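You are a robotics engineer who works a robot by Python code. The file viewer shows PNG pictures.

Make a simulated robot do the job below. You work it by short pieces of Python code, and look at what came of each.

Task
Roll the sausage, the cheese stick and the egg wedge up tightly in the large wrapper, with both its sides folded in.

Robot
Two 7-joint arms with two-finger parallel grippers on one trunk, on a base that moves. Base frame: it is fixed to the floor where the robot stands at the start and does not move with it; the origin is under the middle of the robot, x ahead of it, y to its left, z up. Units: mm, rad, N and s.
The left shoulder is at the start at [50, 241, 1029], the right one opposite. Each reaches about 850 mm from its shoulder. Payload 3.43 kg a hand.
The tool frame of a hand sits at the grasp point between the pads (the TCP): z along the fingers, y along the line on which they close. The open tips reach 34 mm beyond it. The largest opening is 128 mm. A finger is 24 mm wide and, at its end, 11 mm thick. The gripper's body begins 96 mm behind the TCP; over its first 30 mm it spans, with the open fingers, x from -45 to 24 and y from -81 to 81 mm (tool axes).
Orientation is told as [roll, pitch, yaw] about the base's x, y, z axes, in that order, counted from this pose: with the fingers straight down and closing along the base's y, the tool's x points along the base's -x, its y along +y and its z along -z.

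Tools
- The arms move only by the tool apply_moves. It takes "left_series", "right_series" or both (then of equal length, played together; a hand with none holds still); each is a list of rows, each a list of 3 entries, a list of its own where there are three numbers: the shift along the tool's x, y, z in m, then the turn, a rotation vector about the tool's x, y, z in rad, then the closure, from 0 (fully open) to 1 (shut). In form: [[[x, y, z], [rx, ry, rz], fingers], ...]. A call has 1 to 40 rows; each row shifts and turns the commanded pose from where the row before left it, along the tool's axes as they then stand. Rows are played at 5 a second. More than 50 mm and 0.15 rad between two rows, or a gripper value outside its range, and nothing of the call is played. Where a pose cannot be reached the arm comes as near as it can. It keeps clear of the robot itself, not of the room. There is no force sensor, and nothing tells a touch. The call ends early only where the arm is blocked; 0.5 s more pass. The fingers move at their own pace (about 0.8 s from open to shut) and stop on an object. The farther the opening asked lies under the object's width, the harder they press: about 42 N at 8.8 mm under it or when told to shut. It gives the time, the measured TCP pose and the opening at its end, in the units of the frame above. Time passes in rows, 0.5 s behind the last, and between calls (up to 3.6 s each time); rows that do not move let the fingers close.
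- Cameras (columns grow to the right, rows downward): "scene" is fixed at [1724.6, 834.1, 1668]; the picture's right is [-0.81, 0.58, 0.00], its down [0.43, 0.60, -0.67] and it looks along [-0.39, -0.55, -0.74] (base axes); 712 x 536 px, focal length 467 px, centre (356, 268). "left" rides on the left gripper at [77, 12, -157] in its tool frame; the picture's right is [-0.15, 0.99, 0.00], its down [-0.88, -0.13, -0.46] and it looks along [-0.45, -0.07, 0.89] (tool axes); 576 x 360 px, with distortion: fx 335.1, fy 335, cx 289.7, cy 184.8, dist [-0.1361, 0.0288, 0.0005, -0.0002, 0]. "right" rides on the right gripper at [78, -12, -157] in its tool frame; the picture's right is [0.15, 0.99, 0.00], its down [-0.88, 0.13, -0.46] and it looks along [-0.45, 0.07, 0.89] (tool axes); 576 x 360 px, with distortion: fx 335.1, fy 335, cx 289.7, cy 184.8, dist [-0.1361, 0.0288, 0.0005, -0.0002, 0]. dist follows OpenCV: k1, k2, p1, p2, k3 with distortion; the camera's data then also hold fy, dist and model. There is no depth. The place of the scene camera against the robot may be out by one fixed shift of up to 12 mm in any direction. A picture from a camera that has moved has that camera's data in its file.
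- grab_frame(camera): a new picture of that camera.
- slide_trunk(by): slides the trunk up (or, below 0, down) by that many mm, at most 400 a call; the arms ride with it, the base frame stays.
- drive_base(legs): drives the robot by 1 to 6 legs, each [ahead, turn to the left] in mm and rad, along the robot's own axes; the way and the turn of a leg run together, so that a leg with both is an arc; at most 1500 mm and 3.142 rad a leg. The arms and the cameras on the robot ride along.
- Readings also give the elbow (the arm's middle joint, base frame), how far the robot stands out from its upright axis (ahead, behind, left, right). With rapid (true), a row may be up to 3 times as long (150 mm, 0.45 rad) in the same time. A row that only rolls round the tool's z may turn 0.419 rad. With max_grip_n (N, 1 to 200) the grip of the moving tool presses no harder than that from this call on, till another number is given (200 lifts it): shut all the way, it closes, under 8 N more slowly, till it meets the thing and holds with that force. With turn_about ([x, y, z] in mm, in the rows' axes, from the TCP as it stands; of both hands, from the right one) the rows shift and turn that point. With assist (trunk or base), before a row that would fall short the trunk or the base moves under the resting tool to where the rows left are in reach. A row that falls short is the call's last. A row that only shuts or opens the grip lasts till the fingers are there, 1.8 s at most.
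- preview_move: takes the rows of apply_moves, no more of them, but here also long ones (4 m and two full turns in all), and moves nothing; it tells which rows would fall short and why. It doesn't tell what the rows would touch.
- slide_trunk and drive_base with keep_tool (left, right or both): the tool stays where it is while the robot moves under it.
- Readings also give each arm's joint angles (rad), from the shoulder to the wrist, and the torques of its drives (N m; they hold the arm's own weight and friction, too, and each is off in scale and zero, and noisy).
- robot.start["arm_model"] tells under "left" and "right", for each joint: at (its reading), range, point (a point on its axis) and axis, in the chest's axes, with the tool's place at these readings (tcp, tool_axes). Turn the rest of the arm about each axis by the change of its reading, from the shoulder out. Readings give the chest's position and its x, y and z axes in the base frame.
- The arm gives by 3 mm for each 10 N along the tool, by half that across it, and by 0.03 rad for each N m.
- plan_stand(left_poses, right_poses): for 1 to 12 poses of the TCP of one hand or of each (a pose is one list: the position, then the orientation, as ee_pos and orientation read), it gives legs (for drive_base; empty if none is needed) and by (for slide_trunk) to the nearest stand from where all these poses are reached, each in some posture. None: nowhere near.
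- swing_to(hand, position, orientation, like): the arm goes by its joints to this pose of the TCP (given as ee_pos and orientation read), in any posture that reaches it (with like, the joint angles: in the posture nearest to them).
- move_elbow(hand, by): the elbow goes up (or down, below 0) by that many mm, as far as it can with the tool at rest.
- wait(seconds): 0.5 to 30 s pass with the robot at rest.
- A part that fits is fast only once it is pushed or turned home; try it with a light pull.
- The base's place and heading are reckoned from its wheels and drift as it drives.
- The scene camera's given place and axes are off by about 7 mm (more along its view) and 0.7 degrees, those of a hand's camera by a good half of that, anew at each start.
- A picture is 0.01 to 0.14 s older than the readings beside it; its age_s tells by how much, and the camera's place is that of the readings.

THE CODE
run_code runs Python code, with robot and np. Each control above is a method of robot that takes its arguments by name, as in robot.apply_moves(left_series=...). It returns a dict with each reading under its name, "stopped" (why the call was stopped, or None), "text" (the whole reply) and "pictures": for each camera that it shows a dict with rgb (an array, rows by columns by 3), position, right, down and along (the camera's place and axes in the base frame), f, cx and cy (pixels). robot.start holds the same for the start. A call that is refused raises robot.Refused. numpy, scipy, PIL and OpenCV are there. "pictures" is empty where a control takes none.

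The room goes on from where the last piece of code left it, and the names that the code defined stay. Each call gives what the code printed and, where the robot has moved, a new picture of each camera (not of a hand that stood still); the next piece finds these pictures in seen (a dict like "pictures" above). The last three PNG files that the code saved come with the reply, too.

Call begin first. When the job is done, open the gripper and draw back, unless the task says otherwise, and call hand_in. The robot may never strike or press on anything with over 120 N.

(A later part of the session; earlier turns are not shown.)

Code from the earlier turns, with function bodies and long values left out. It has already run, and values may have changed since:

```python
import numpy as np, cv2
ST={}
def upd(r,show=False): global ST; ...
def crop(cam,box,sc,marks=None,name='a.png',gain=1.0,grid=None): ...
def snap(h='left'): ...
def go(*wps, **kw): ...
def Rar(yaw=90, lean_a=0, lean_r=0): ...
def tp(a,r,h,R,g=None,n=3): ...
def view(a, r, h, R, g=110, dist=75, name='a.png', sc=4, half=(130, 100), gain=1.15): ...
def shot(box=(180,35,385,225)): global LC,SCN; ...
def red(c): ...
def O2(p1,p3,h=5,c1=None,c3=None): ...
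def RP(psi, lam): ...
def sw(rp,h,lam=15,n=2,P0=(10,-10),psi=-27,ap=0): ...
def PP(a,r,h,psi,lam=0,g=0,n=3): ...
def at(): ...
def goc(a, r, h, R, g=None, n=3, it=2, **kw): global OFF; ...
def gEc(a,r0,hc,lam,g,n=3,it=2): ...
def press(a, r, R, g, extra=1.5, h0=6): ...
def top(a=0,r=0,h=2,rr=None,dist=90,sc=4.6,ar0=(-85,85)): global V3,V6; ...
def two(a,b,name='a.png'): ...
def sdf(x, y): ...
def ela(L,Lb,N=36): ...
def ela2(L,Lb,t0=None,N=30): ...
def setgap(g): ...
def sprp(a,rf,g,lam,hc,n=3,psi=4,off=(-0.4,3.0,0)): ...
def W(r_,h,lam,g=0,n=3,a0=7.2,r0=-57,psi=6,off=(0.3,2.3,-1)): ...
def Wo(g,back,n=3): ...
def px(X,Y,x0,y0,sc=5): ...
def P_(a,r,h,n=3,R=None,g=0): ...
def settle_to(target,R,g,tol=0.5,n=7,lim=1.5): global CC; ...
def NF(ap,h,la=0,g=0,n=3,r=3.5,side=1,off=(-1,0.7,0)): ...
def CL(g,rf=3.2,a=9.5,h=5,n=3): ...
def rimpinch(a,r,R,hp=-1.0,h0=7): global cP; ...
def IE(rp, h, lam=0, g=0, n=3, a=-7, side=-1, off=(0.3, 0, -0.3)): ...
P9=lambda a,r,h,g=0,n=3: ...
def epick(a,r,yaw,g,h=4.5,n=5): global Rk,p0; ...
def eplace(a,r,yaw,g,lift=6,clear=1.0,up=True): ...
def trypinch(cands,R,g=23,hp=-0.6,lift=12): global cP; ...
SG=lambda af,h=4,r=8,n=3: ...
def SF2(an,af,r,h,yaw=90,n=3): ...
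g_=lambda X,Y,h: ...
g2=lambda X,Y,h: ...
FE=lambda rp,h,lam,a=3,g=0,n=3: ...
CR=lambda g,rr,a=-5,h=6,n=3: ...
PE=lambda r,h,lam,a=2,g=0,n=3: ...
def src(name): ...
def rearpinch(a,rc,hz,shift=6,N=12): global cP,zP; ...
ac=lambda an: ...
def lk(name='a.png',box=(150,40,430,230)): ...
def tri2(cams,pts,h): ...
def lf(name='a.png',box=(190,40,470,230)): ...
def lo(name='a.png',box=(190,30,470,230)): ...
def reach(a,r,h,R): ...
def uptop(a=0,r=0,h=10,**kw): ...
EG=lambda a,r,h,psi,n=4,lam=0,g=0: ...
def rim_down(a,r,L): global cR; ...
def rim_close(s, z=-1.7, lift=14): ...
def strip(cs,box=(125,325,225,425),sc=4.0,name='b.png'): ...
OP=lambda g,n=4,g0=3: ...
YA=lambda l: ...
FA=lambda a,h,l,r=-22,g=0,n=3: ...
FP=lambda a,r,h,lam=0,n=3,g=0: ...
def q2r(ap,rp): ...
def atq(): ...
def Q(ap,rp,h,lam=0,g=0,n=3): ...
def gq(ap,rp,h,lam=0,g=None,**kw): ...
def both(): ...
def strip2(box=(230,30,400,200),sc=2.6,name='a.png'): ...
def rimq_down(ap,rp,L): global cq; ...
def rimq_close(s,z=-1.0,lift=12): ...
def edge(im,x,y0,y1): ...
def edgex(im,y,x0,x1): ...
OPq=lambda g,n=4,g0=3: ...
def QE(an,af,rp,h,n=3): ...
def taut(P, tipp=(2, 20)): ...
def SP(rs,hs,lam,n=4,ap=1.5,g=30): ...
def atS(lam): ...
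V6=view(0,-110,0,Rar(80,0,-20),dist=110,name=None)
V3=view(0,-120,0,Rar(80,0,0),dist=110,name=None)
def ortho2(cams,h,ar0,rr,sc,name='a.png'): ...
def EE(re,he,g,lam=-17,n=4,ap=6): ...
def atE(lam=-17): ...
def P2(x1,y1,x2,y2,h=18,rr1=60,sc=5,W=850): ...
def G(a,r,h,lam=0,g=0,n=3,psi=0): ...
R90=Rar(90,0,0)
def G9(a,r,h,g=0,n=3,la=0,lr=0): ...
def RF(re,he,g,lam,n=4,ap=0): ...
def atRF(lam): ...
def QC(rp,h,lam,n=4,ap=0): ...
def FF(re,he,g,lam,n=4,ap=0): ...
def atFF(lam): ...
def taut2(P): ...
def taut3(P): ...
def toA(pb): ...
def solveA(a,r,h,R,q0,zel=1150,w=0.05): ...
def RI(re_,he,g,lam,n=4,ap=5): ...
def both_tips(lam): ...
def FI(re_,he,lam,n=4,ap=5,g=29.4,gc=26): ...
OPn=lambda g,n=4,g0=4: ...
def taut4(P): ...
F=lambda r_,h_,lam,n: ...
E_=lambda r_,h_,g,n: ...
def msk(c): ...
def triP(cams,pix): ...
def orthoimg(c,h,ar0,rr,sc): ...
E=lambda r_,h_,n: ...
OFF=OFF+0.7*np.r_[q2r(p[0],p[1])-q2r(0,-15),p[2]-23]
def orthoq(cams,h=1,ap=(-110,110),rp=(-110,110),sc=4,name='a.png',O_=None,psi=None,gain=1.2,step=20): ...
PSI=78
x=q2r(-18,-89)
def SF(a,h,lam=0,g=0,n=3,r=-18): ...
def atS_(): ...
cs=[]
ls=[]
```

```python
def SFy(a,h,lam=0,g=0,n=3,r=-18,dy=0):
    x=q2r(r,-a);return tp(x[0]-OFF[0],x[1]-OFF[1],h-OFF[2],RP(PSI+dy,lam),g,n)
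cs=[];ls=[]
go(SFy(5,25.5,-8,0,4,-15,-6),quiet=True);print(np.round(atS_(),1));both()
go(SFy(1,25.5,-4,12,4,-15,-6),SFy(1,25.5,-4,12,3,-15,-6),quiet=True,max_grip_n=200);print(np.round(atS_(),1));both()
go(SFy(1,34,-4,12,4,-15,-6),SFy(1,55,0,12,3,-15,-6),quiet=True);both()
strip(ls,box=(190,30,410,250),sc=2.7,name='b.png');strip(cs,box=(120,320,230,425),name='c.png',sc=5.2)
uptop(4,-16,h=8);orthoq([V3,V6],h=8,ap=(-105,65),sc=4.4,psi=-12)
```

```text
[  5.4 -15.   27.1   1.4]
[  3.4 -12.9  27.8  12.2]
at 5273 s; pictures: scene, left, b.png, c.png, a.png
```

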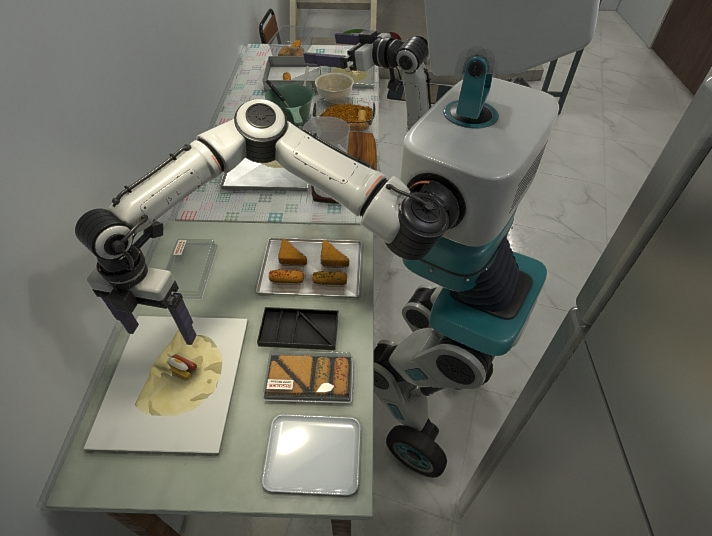

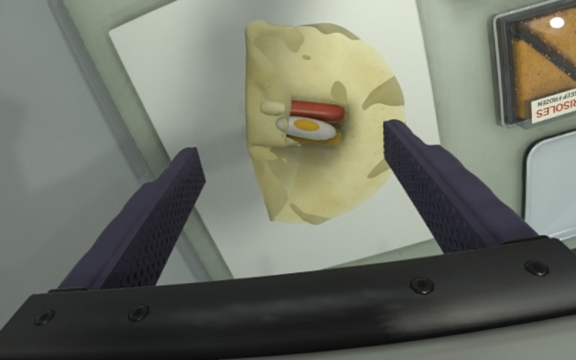

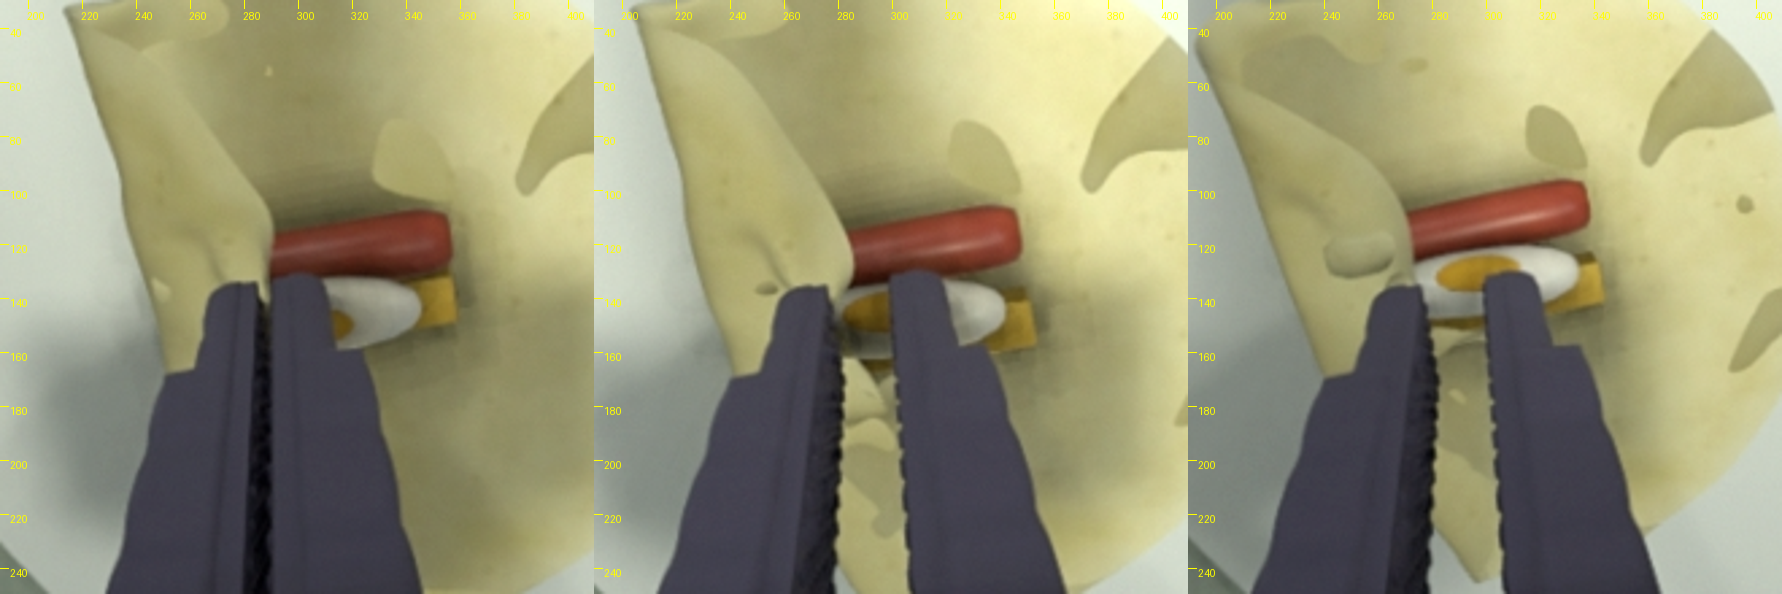

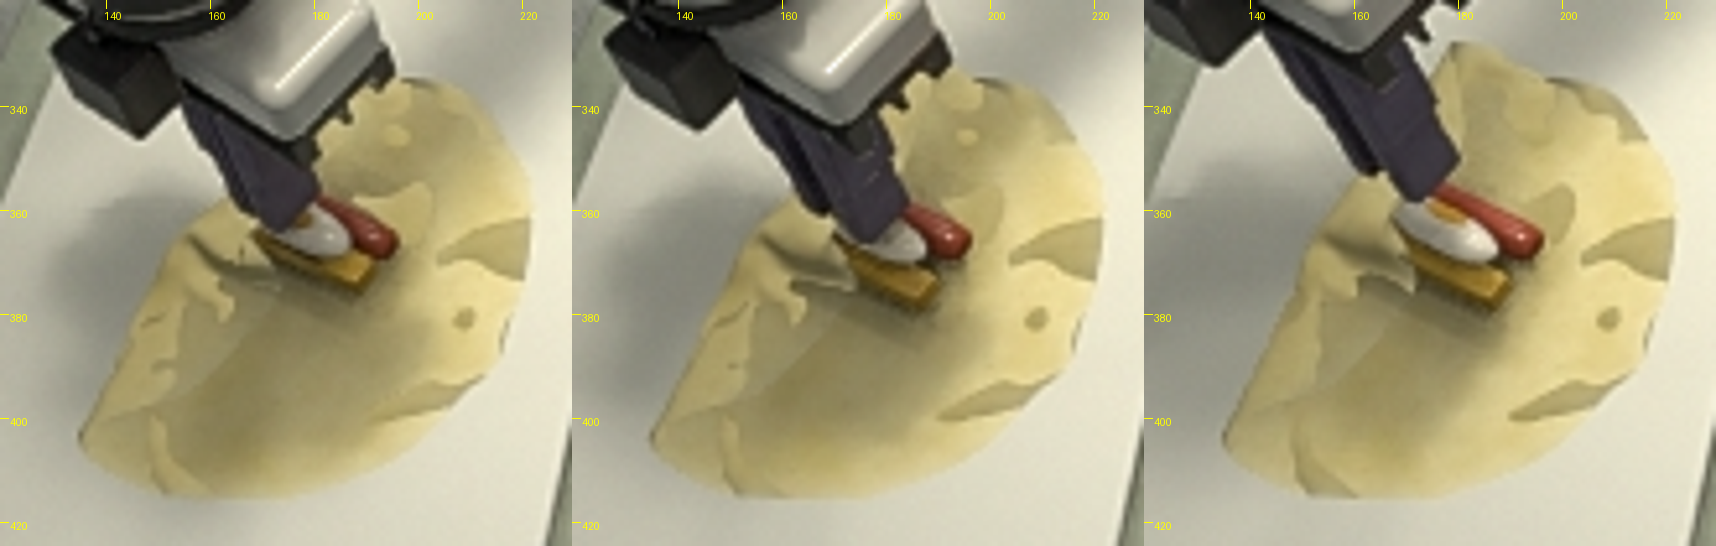

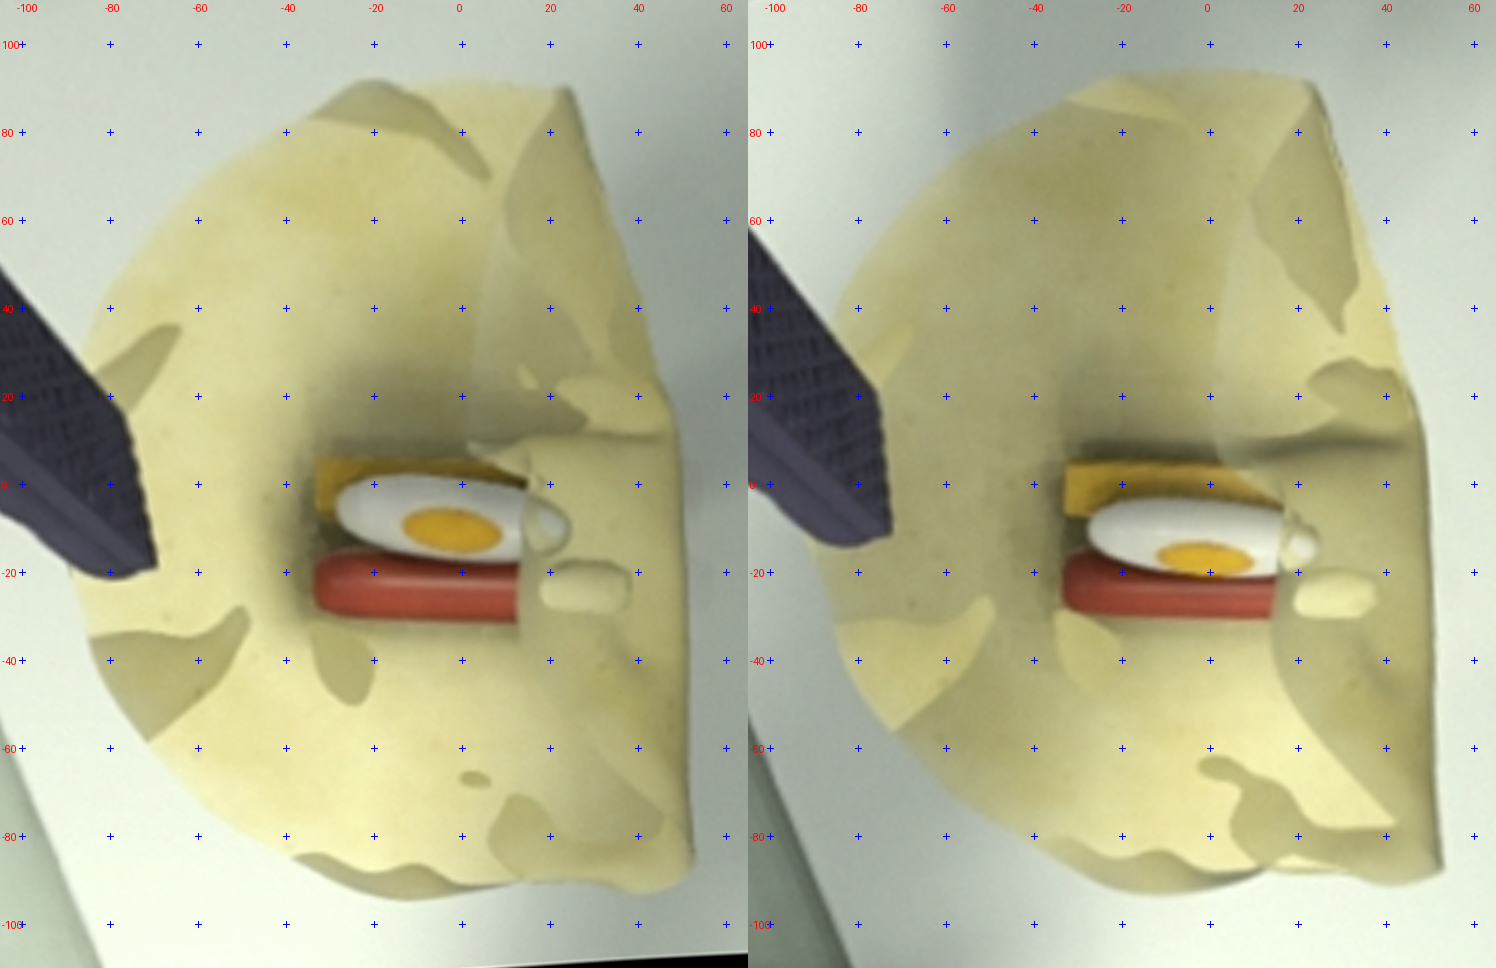

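```python
O=np.array([4.5,-16.5]);PSI=-12
x=q2r(-10,-13)
go(tp(x[0],x[1],80,R90,50,4),quiet=True,max_grip_n=200,astep=0.14)
go(tp(x[0],x[1],55,RP(PSI,0),46,7),quiet=True,astep=0.14);setgap(46);print(ST['left_elbow'])
gq(-11,-12.7,34,0,46,n=3,it=2)
gq(-11,-12.7,15,0,46,n=4,it=2)
cs=[];ls=[]
go(Q(-11,-12.7,8,0,46,3),Q(-11,-12.7,4,0,46,3),quiet=True);both_tips(0);both()
go(Q(-11,-12.7,3.6,0,40,3),Q(-11,-12.7,3.6,0,35,3),Q(-11,-12.7,3.6,0,35,2),quiet=True,max_grip_n=3);both_tips(0);both()
go(Q(-11,-14,5,0,31,3),Q(-11,-16,5.5,0,27,3),Q(-11,-17.5,5.5,0,22,3),Q(-11,-17.5,5.5,0,22,4),quiet=True,max_grip_n=3);both_tips(0);both()
strip(ls,box=(210,50,380,230),sc=3.4,name='a.png');strip(cs,box=(135,320,230,410),name='b.png',sc=5.8)
```

```text
gap set 46.1
[1462.3, 177.4, 1229.5]
at [ -8.3 -25.7  34.3] off [6.5 6.9 4.1] gap 46.1
 q [-10.6 -11.7  34.3]
at [ -7.7 -26.9  15.1] off [6.7 6.1 3.9] gap 46.1
 q [ -9.8 -12.7  15.1]
a -12.3 front [-36.4   3.9] rear [9.8 3.9] gap 46.1 elbow z 1208.1
a -10.1 front [-29.8   2.9] rear [5.4 2.9] gap 35.2 elbow z 1208.7
a -11.8 front [-31.    3.7] rear [-4.4  3.7] gap 26.7 elbow z 1208.5
at 5299 s; pictures: scene, left, a.png, b.png
```

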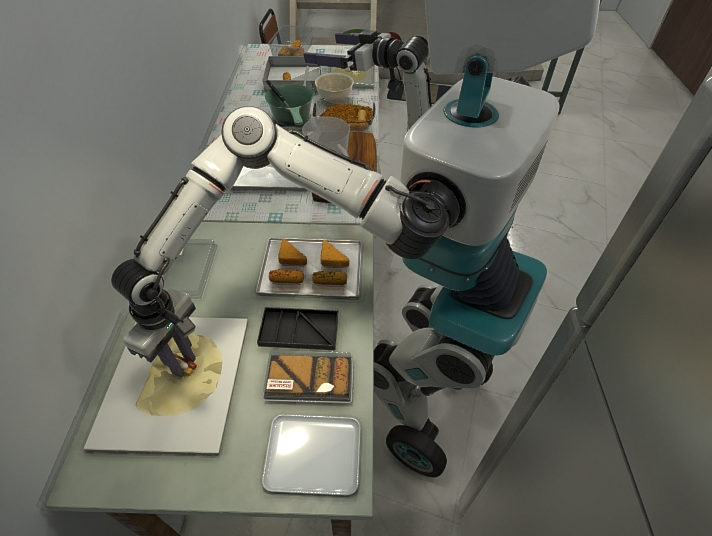

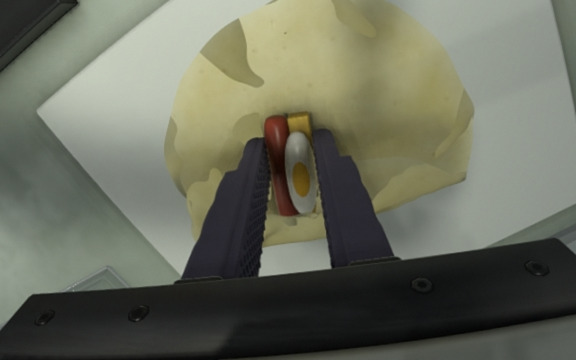

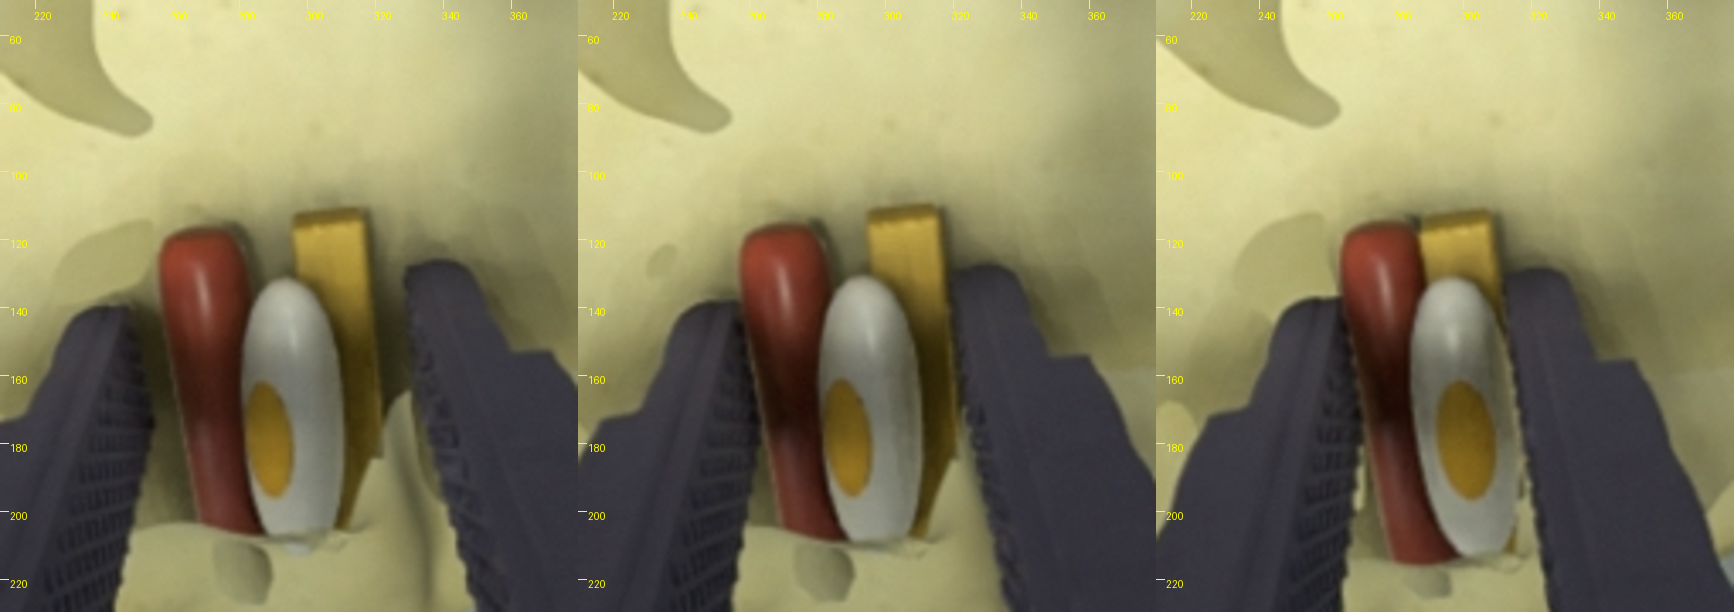

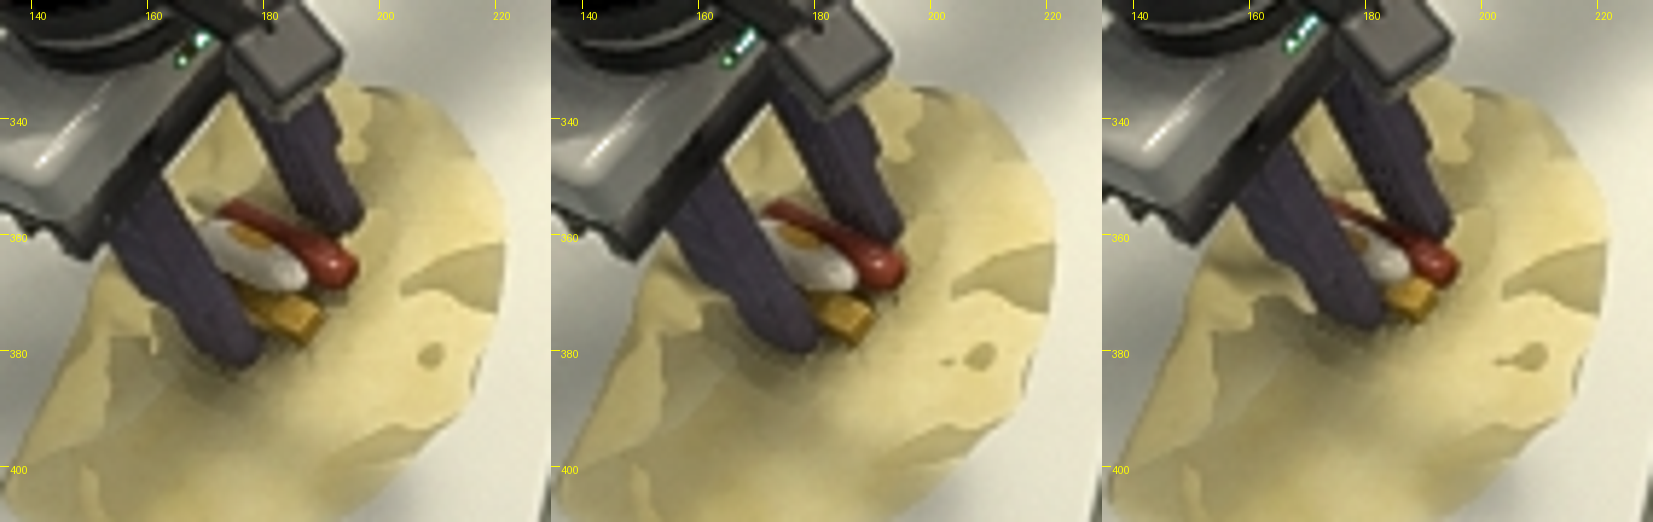

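```python
cs=[];ls=[]
go(Q(-11,-17.5,8,0,22,3),quiet=True,max_grip_n=3);both_tips(0);both()
go(Q(-7.5,-19,8,0,22,4),Q(-7.5,-19,4.2,0,22,4),quiet=True,max_grip_n=3);both_tips(0);both()
go(Q(-7.5,-19,4,0,31,3),Q(-7.5,-19,4,0,38,3),Q(-7.5,-19,4,0,38,2),quiet=True,max_grip_n=20);both_tips(0);both()
go(Q(-9,-19,14,0,42,3),Q(-11,-19,50,0,42,4),quiet=True)
strip(ls,box=(210,50,380,250),sc=3.4,name='b.png')
uptop(4,-16,h=8);orthoq([V3,V6],h=8,ap=(-105,65),sc=4.4,psi=-12)
```

```text
a -11.4 front [-30.4   7. ] rear [-3.6  7. ] gap 26.7 elbow z 1211.5
a -7.1 front [-32.    4.8] rear [-5.3  4.8] gap 26.7 elbow z 1206.8
a -7.5 front [-37.2   2.9] rear [1.6 2.9] gap 38.7 elbow z 1210.0
at 5313 s; pictures: scene, left, b.png, a.png
```

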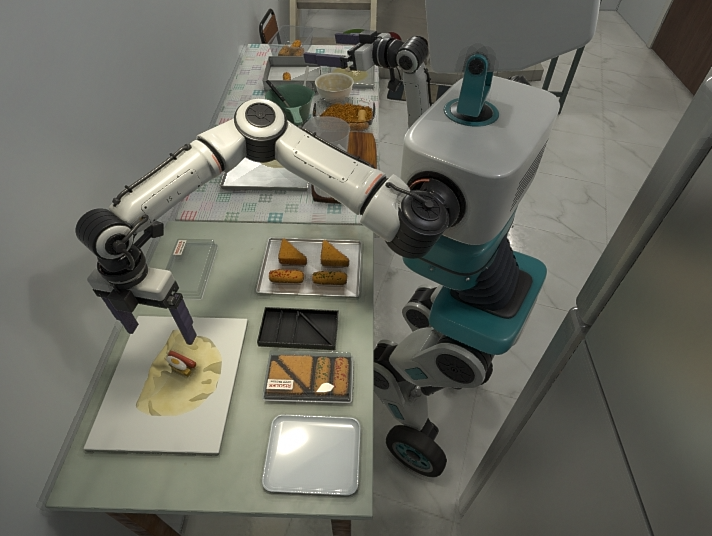

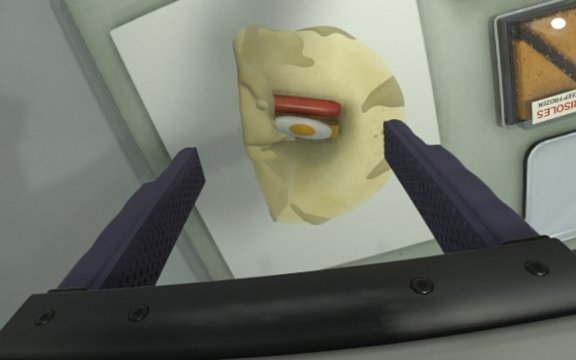

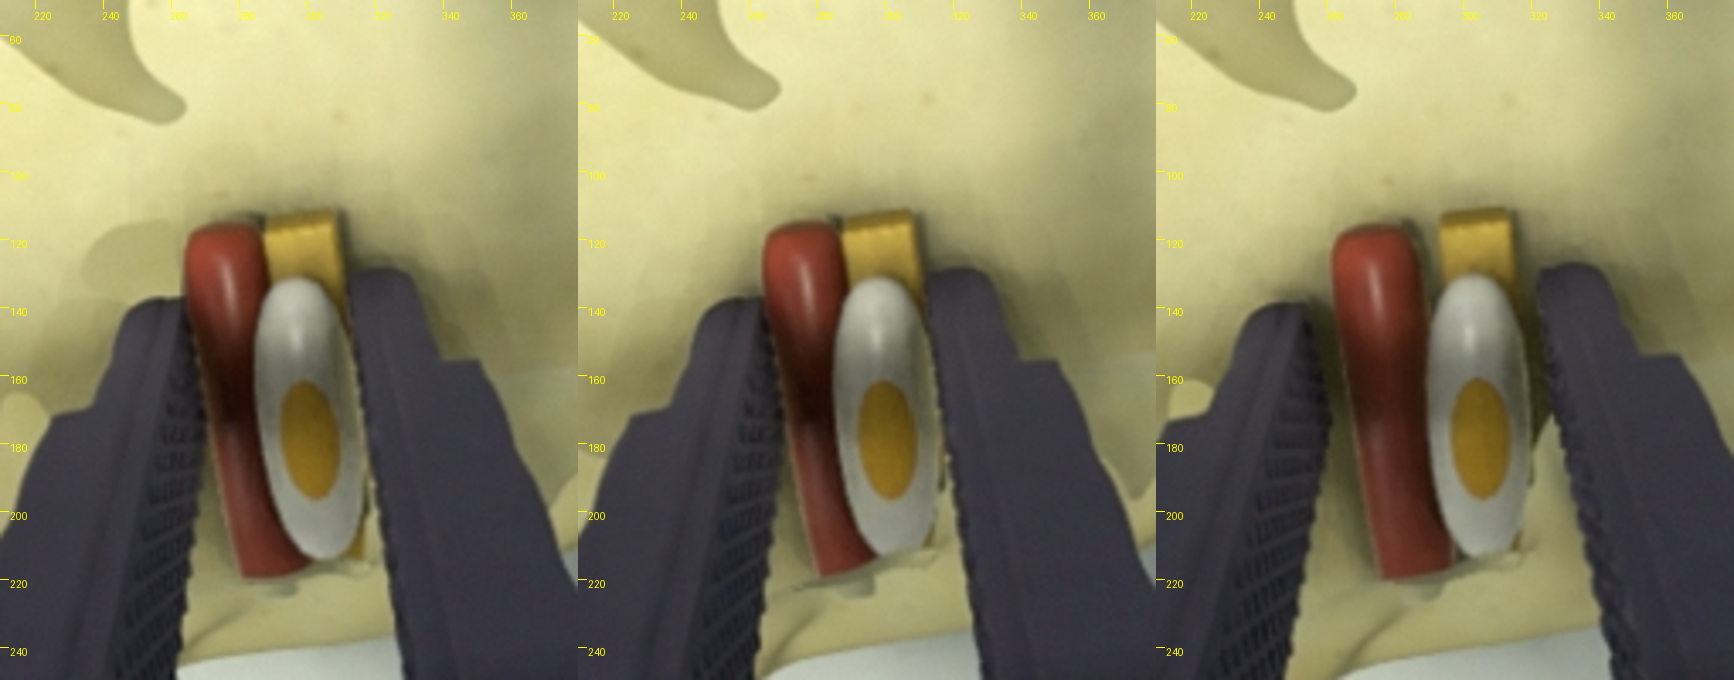

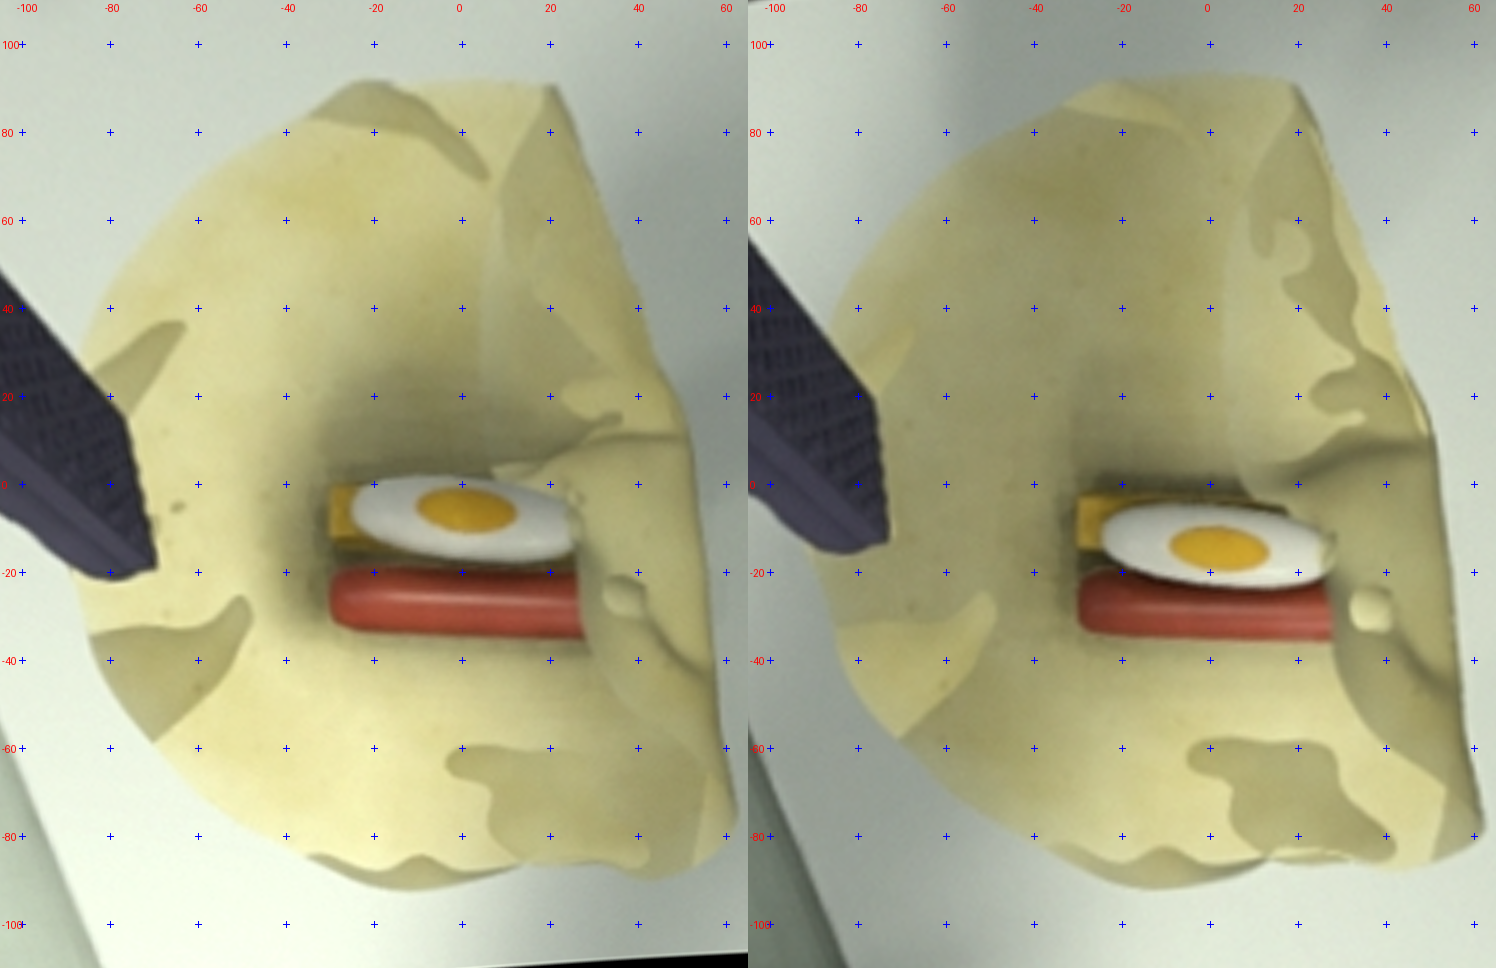

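```python
O=np.array([4.5,-16.5]);PSI=-12
x=q2r(62,-53)
go(tp(x[0],x[1],80,R90,20,4),quiet=True,max_grip_n=200,astep=0.14)
go(tp(x[0],x[1],55,RP(PSI,0),0,7),quiet=True,astep=0.14);setgap(0);print(ST['left_elbow'])
gq(63,-53,26,0,0,n=3,it=2)
cs=[];ls=[]
go(Q(62,-53,16,0,0,3),Q(59,-53,9,0,0,3),quiet=True);print(atq());both()
go(Q(50,-53,5.5,0,0,4),Q(41,-53,4,0,0,4),quiet=True);print(atq());both()
strip(ls,box=(190,30,410,250),sc=2.7,name='a.png');strip(cs,box=(130,310,230,410),name='b.png',sc=5.8)
```

```text
gap set 0.0
[1452.5, 162.8, 1202.2]
at [ 54.8 -80.9  25.5] off [6.4 6.6 3.4] gap 0.0
 q [ 62.6 -52.5  25.5]
[ 59.2 -53.1   9.2]
[ 40.2 -52.5   4.6]
at 5322 s; pictures: scene, left, a.png, b.png
```

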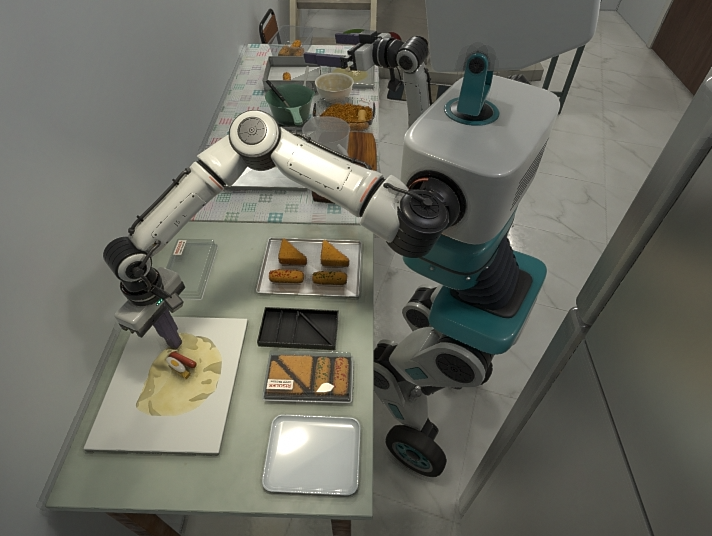

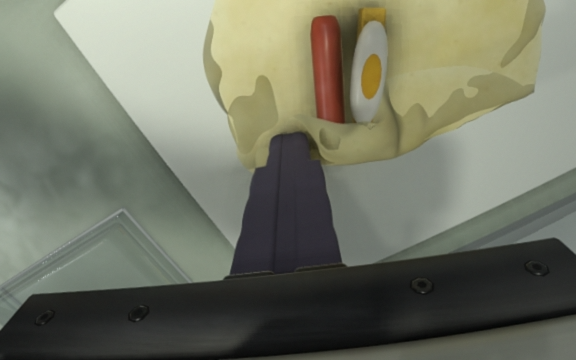

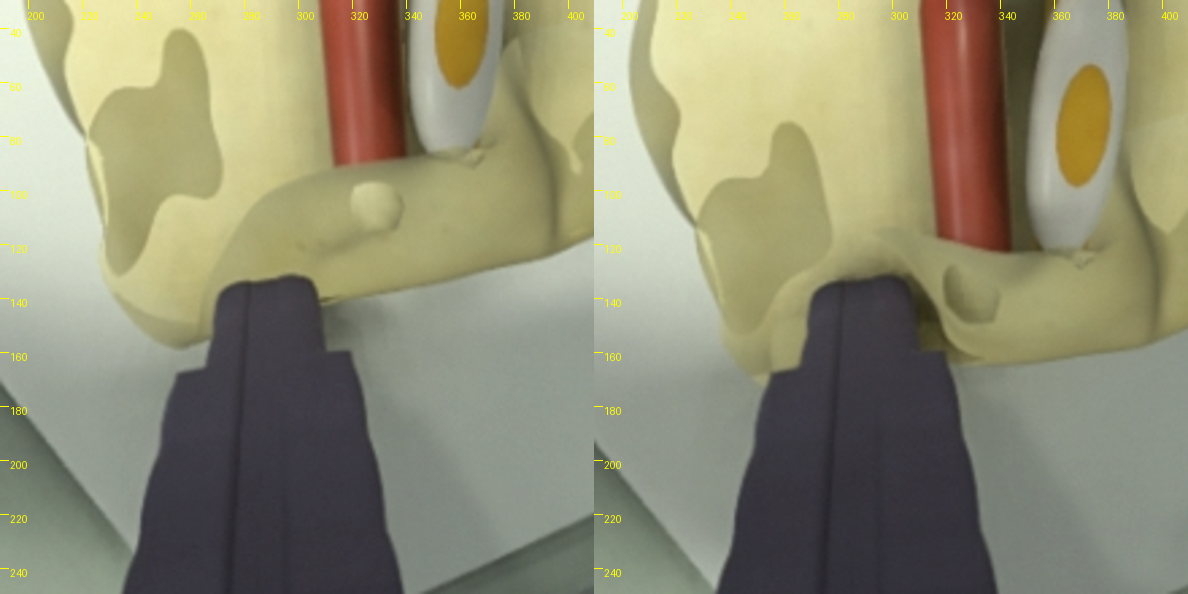

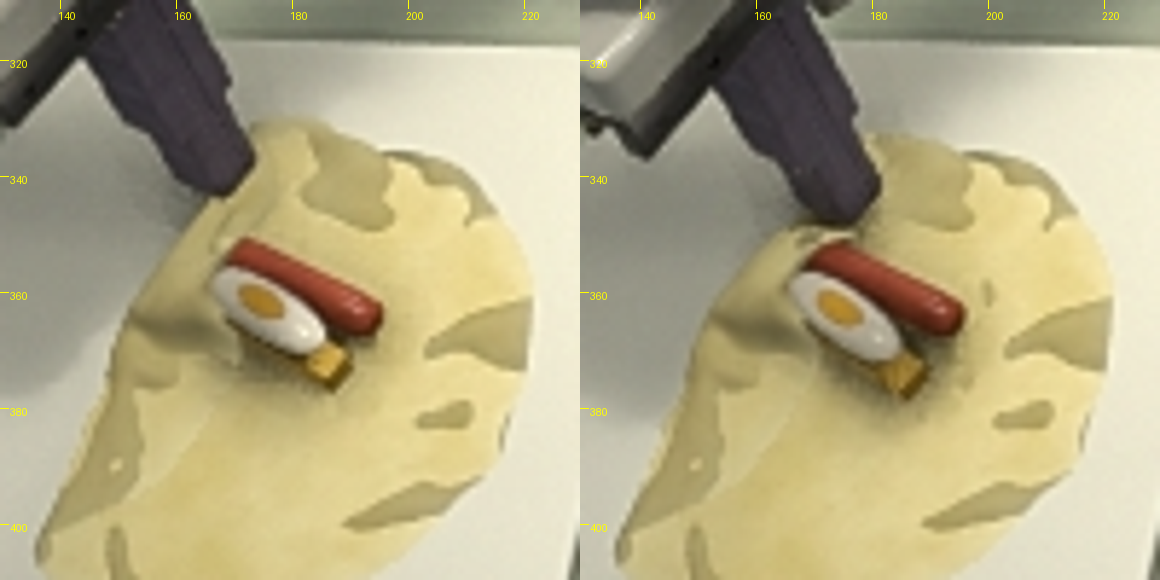

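```python
cs=[];ls=[]
go(Q(41,-53,1.2,0,0,3),Q(41,-53,1.2,0,0,8),quiet=True);print(atq());both()
go(Q(41,-53,8,0,0,3),Q(47,-53,8,0,0,2),Q(47,-53,1.2,0,0,3),Q(47,-53,1.2,0,0,8),quiet=True);print(atq());both()
go(Q(47,-53,14,0,0,3),Q(47,-53,45,0,0,3),quiet=True);both()
strip(ls,box=(190,0,410,220),sc=2.7,name='b.png')
uptop(4,-16,h=8);orthoq([V3,V6],h=8,ap=(-105,65),sc=4.4,psi=-12)
```

```text
[ 41.4 -54.9   2. ]
[ 47.9 -54.    1.8]
at 5335 s; pictures: scene, left, b.png, a.png
```

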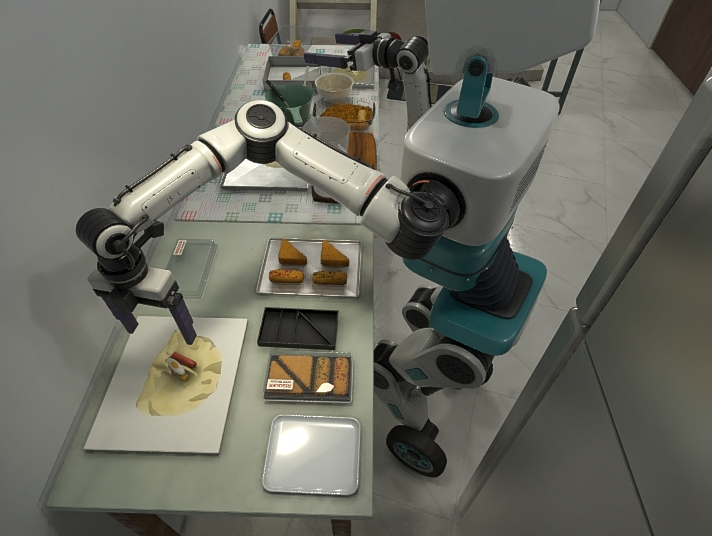

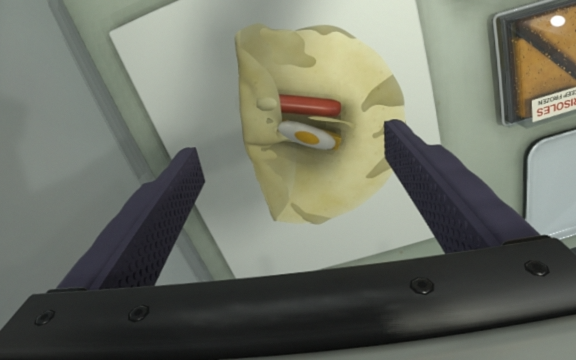

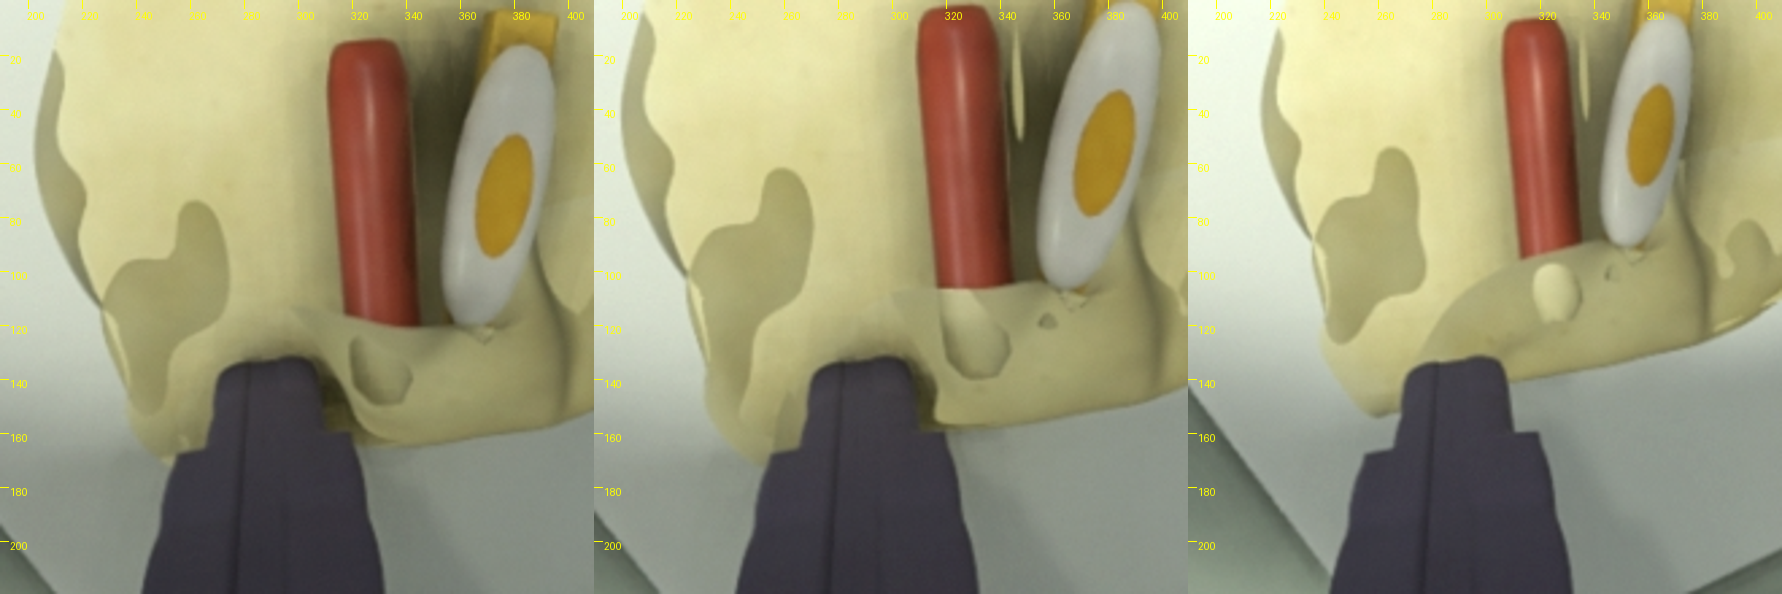

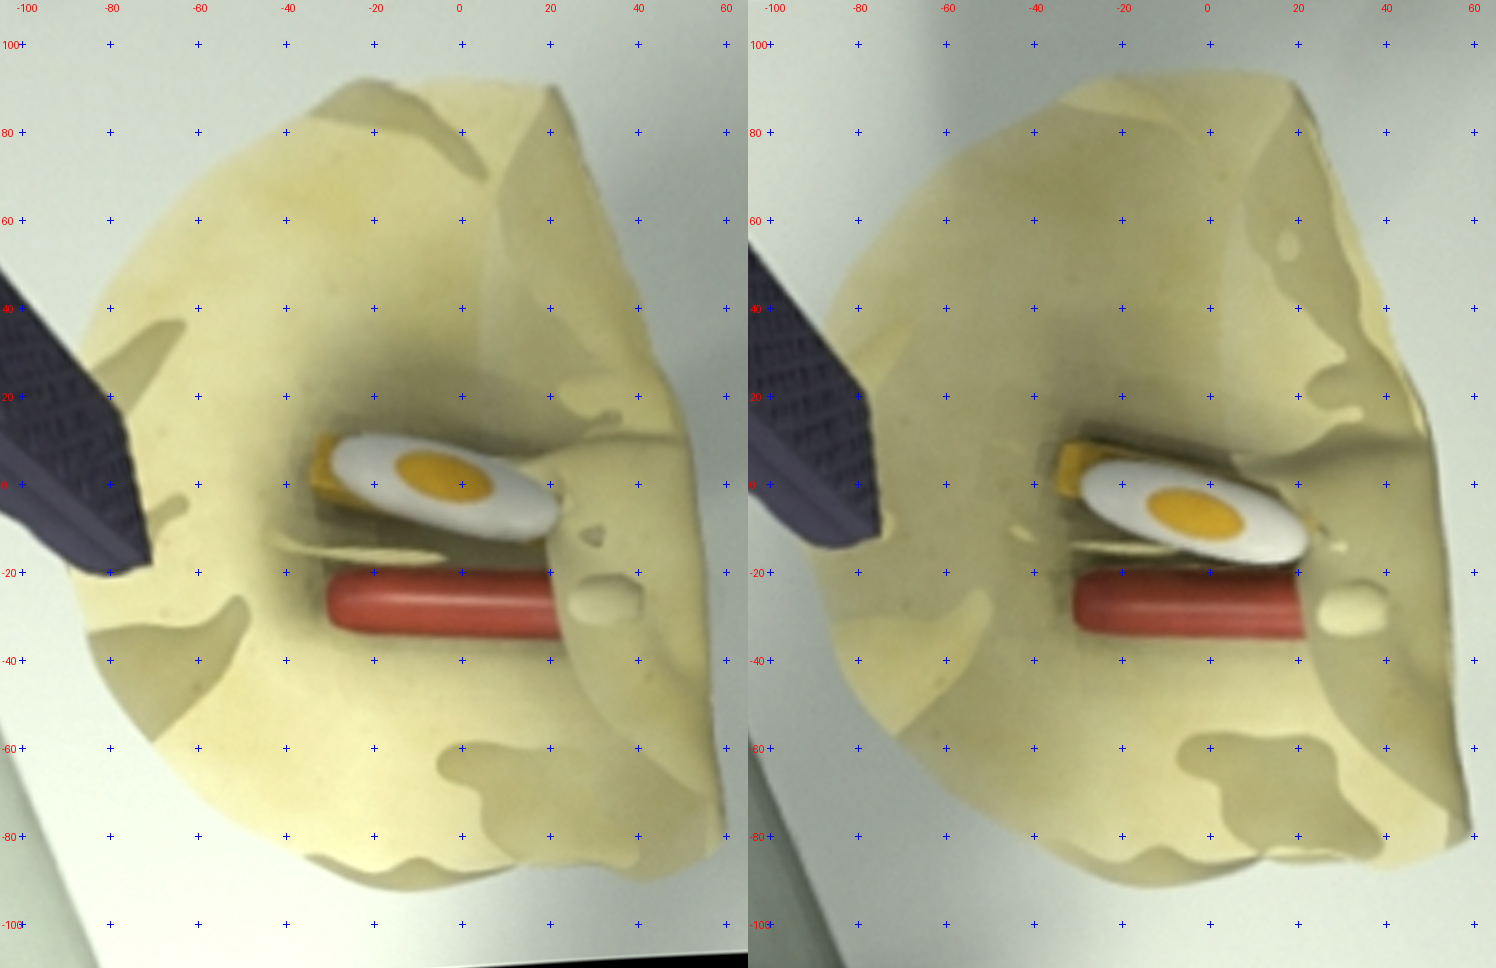

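```python
W0=view(4,-25,10,Rar(90,10,0),g=120,dist=45,name=None)
ws=[W0]
for i in range(2):
    upd(robot.wait(seconds=6));ws.append(snap())
orthoq(ws,h=14,ap=(-50,60),rp=(-50,30),sc=5.4,psi=-12,step=10)
crop(ws[-1],(200,80,400,210),7,name='b.png',gain=1.2,grid=20)
```

```text
at 5349 s; pictures: scene, left, a.png, b.png
```

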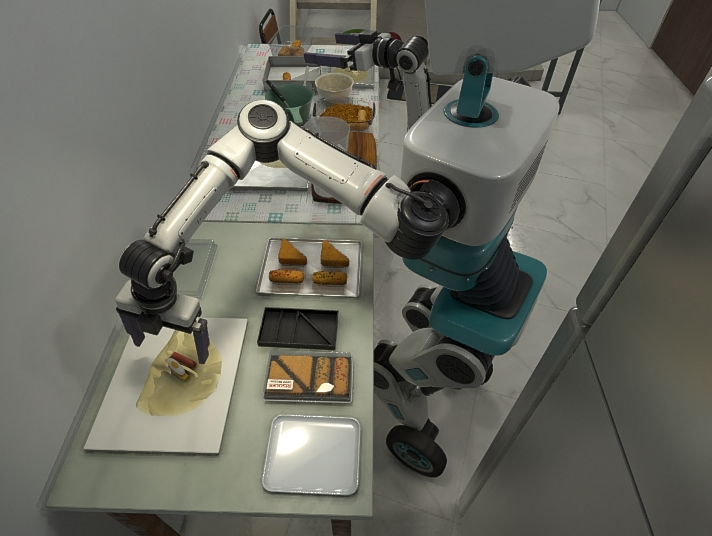

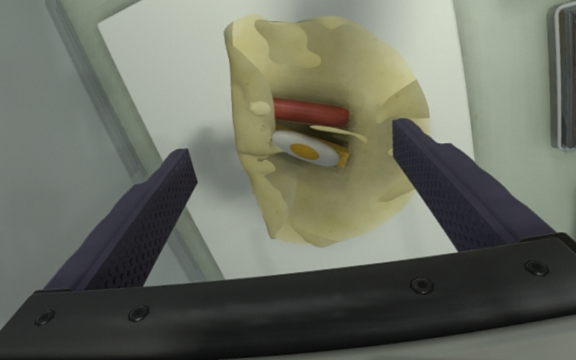

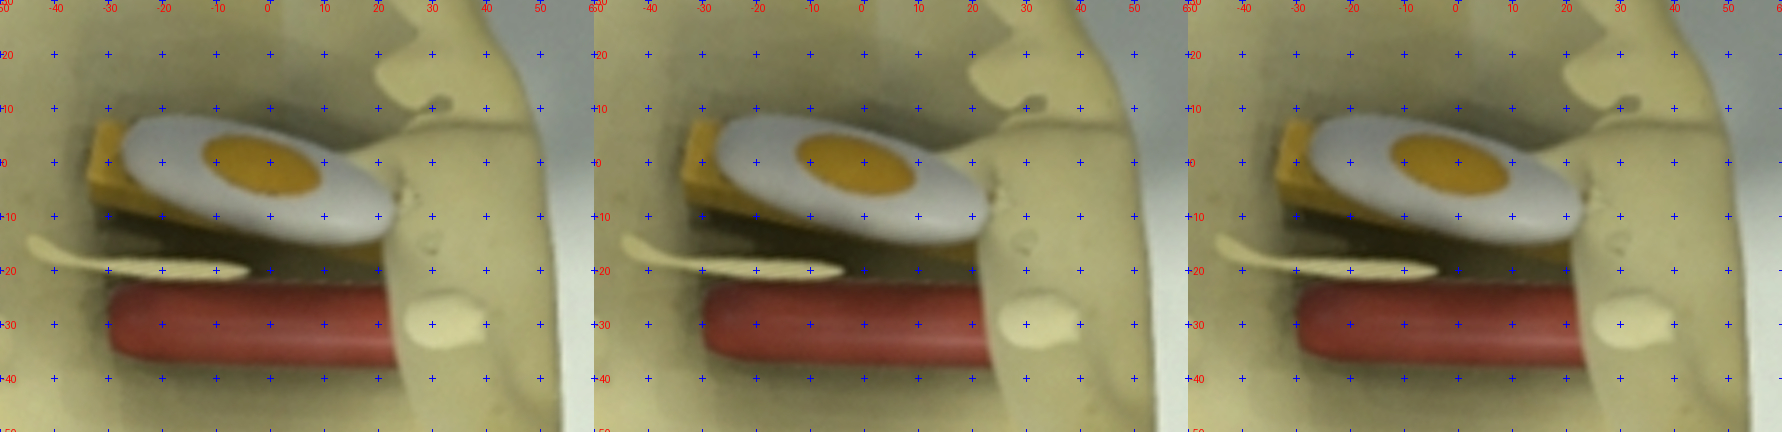

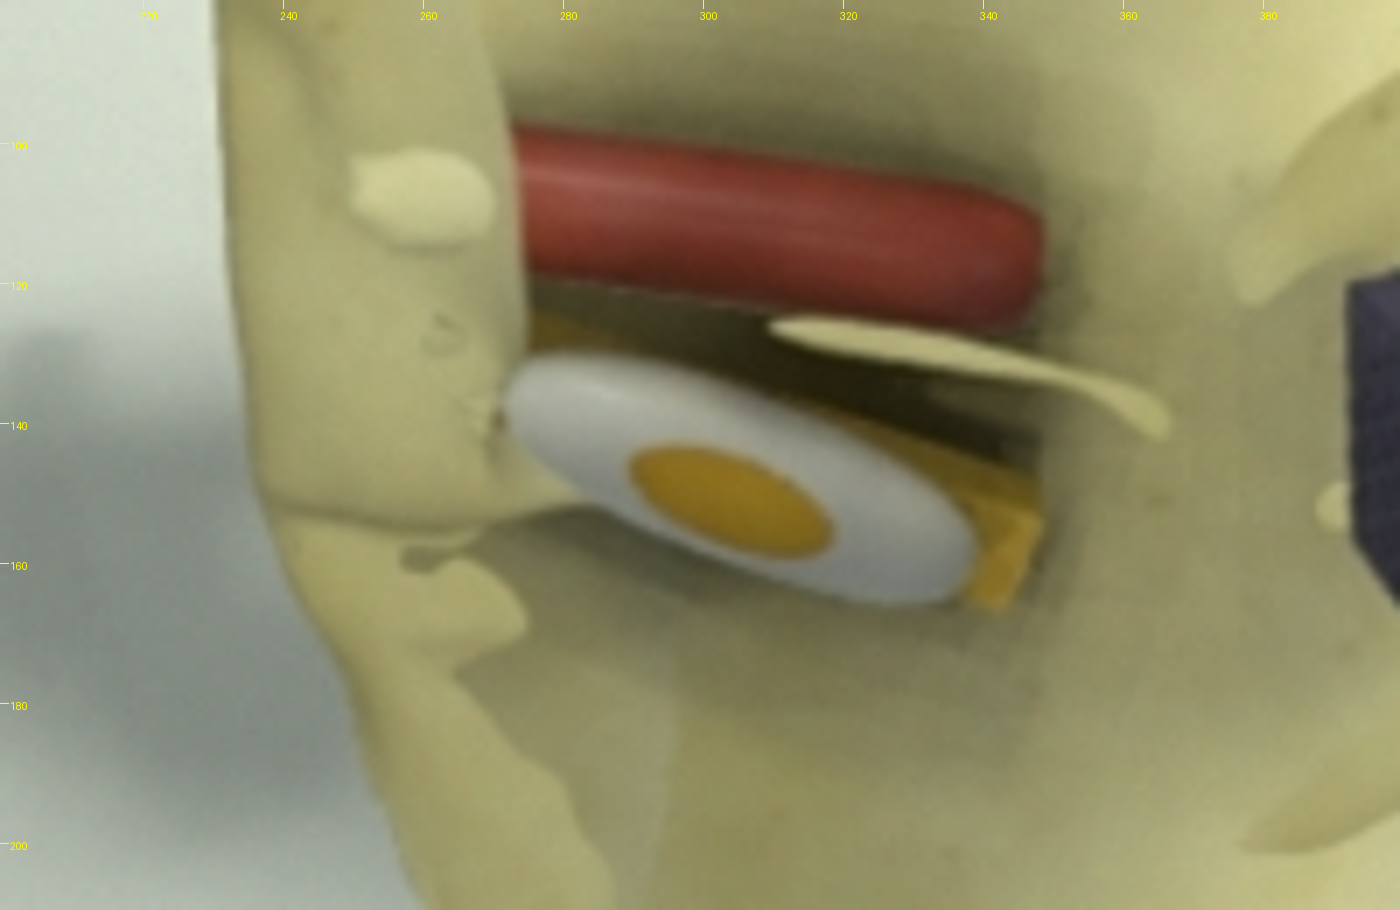

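```python
O=np.array([4.5,-16.5]);PSI=78
x=q2r(-53,-8)
go(tp(x[0],x[1],60,RP(PSI,-8),20,6),quiet=True,max_grip_n=200,astep=0.14);setgap(0)
gq(-53,-8,25,-8,0,n=3,it=2)
cs=[];ls=[]
go(SF(8,10,-8,0,3,-53),SF(12,6,-8,0,3,-53),quiet=True);print(np.round(atS_(),1))
go(SF(30,6.5,-8,0,5,-53),SF(46,8,-8,0,4,-51),quiet=True);print(np.round(atS_(),1));both()
go(SF(62,9,-8,0,4,-45),quiet=True);print(np.round(atS_(),1));both()
go(SF(76,9,-6,0,4,-32),quiet=True);print(np.round(atS_(),1));both()
strip(ls,box=(190,60,430,290),sc=2.5,name='a.png');strip(cs,box=(115,315,230,425),name='b.png',sc=5)
```

```text
gap set 0.0
at [  1.3 -71.3  24.8] off [5.8 6.5 2.8] gap 0.0
 q [-54.3  -8.3  24.8]
[ 12.4 -52.2   7.1   0. ]
[ 47.  -50.7   9.6   0. ]
[ 63.5 -45.6  10.1   0. ]
[ 75.5 -31.7   8.9   0. ]
at 5359 s; pictures: scene, left, a.png, b.png
```

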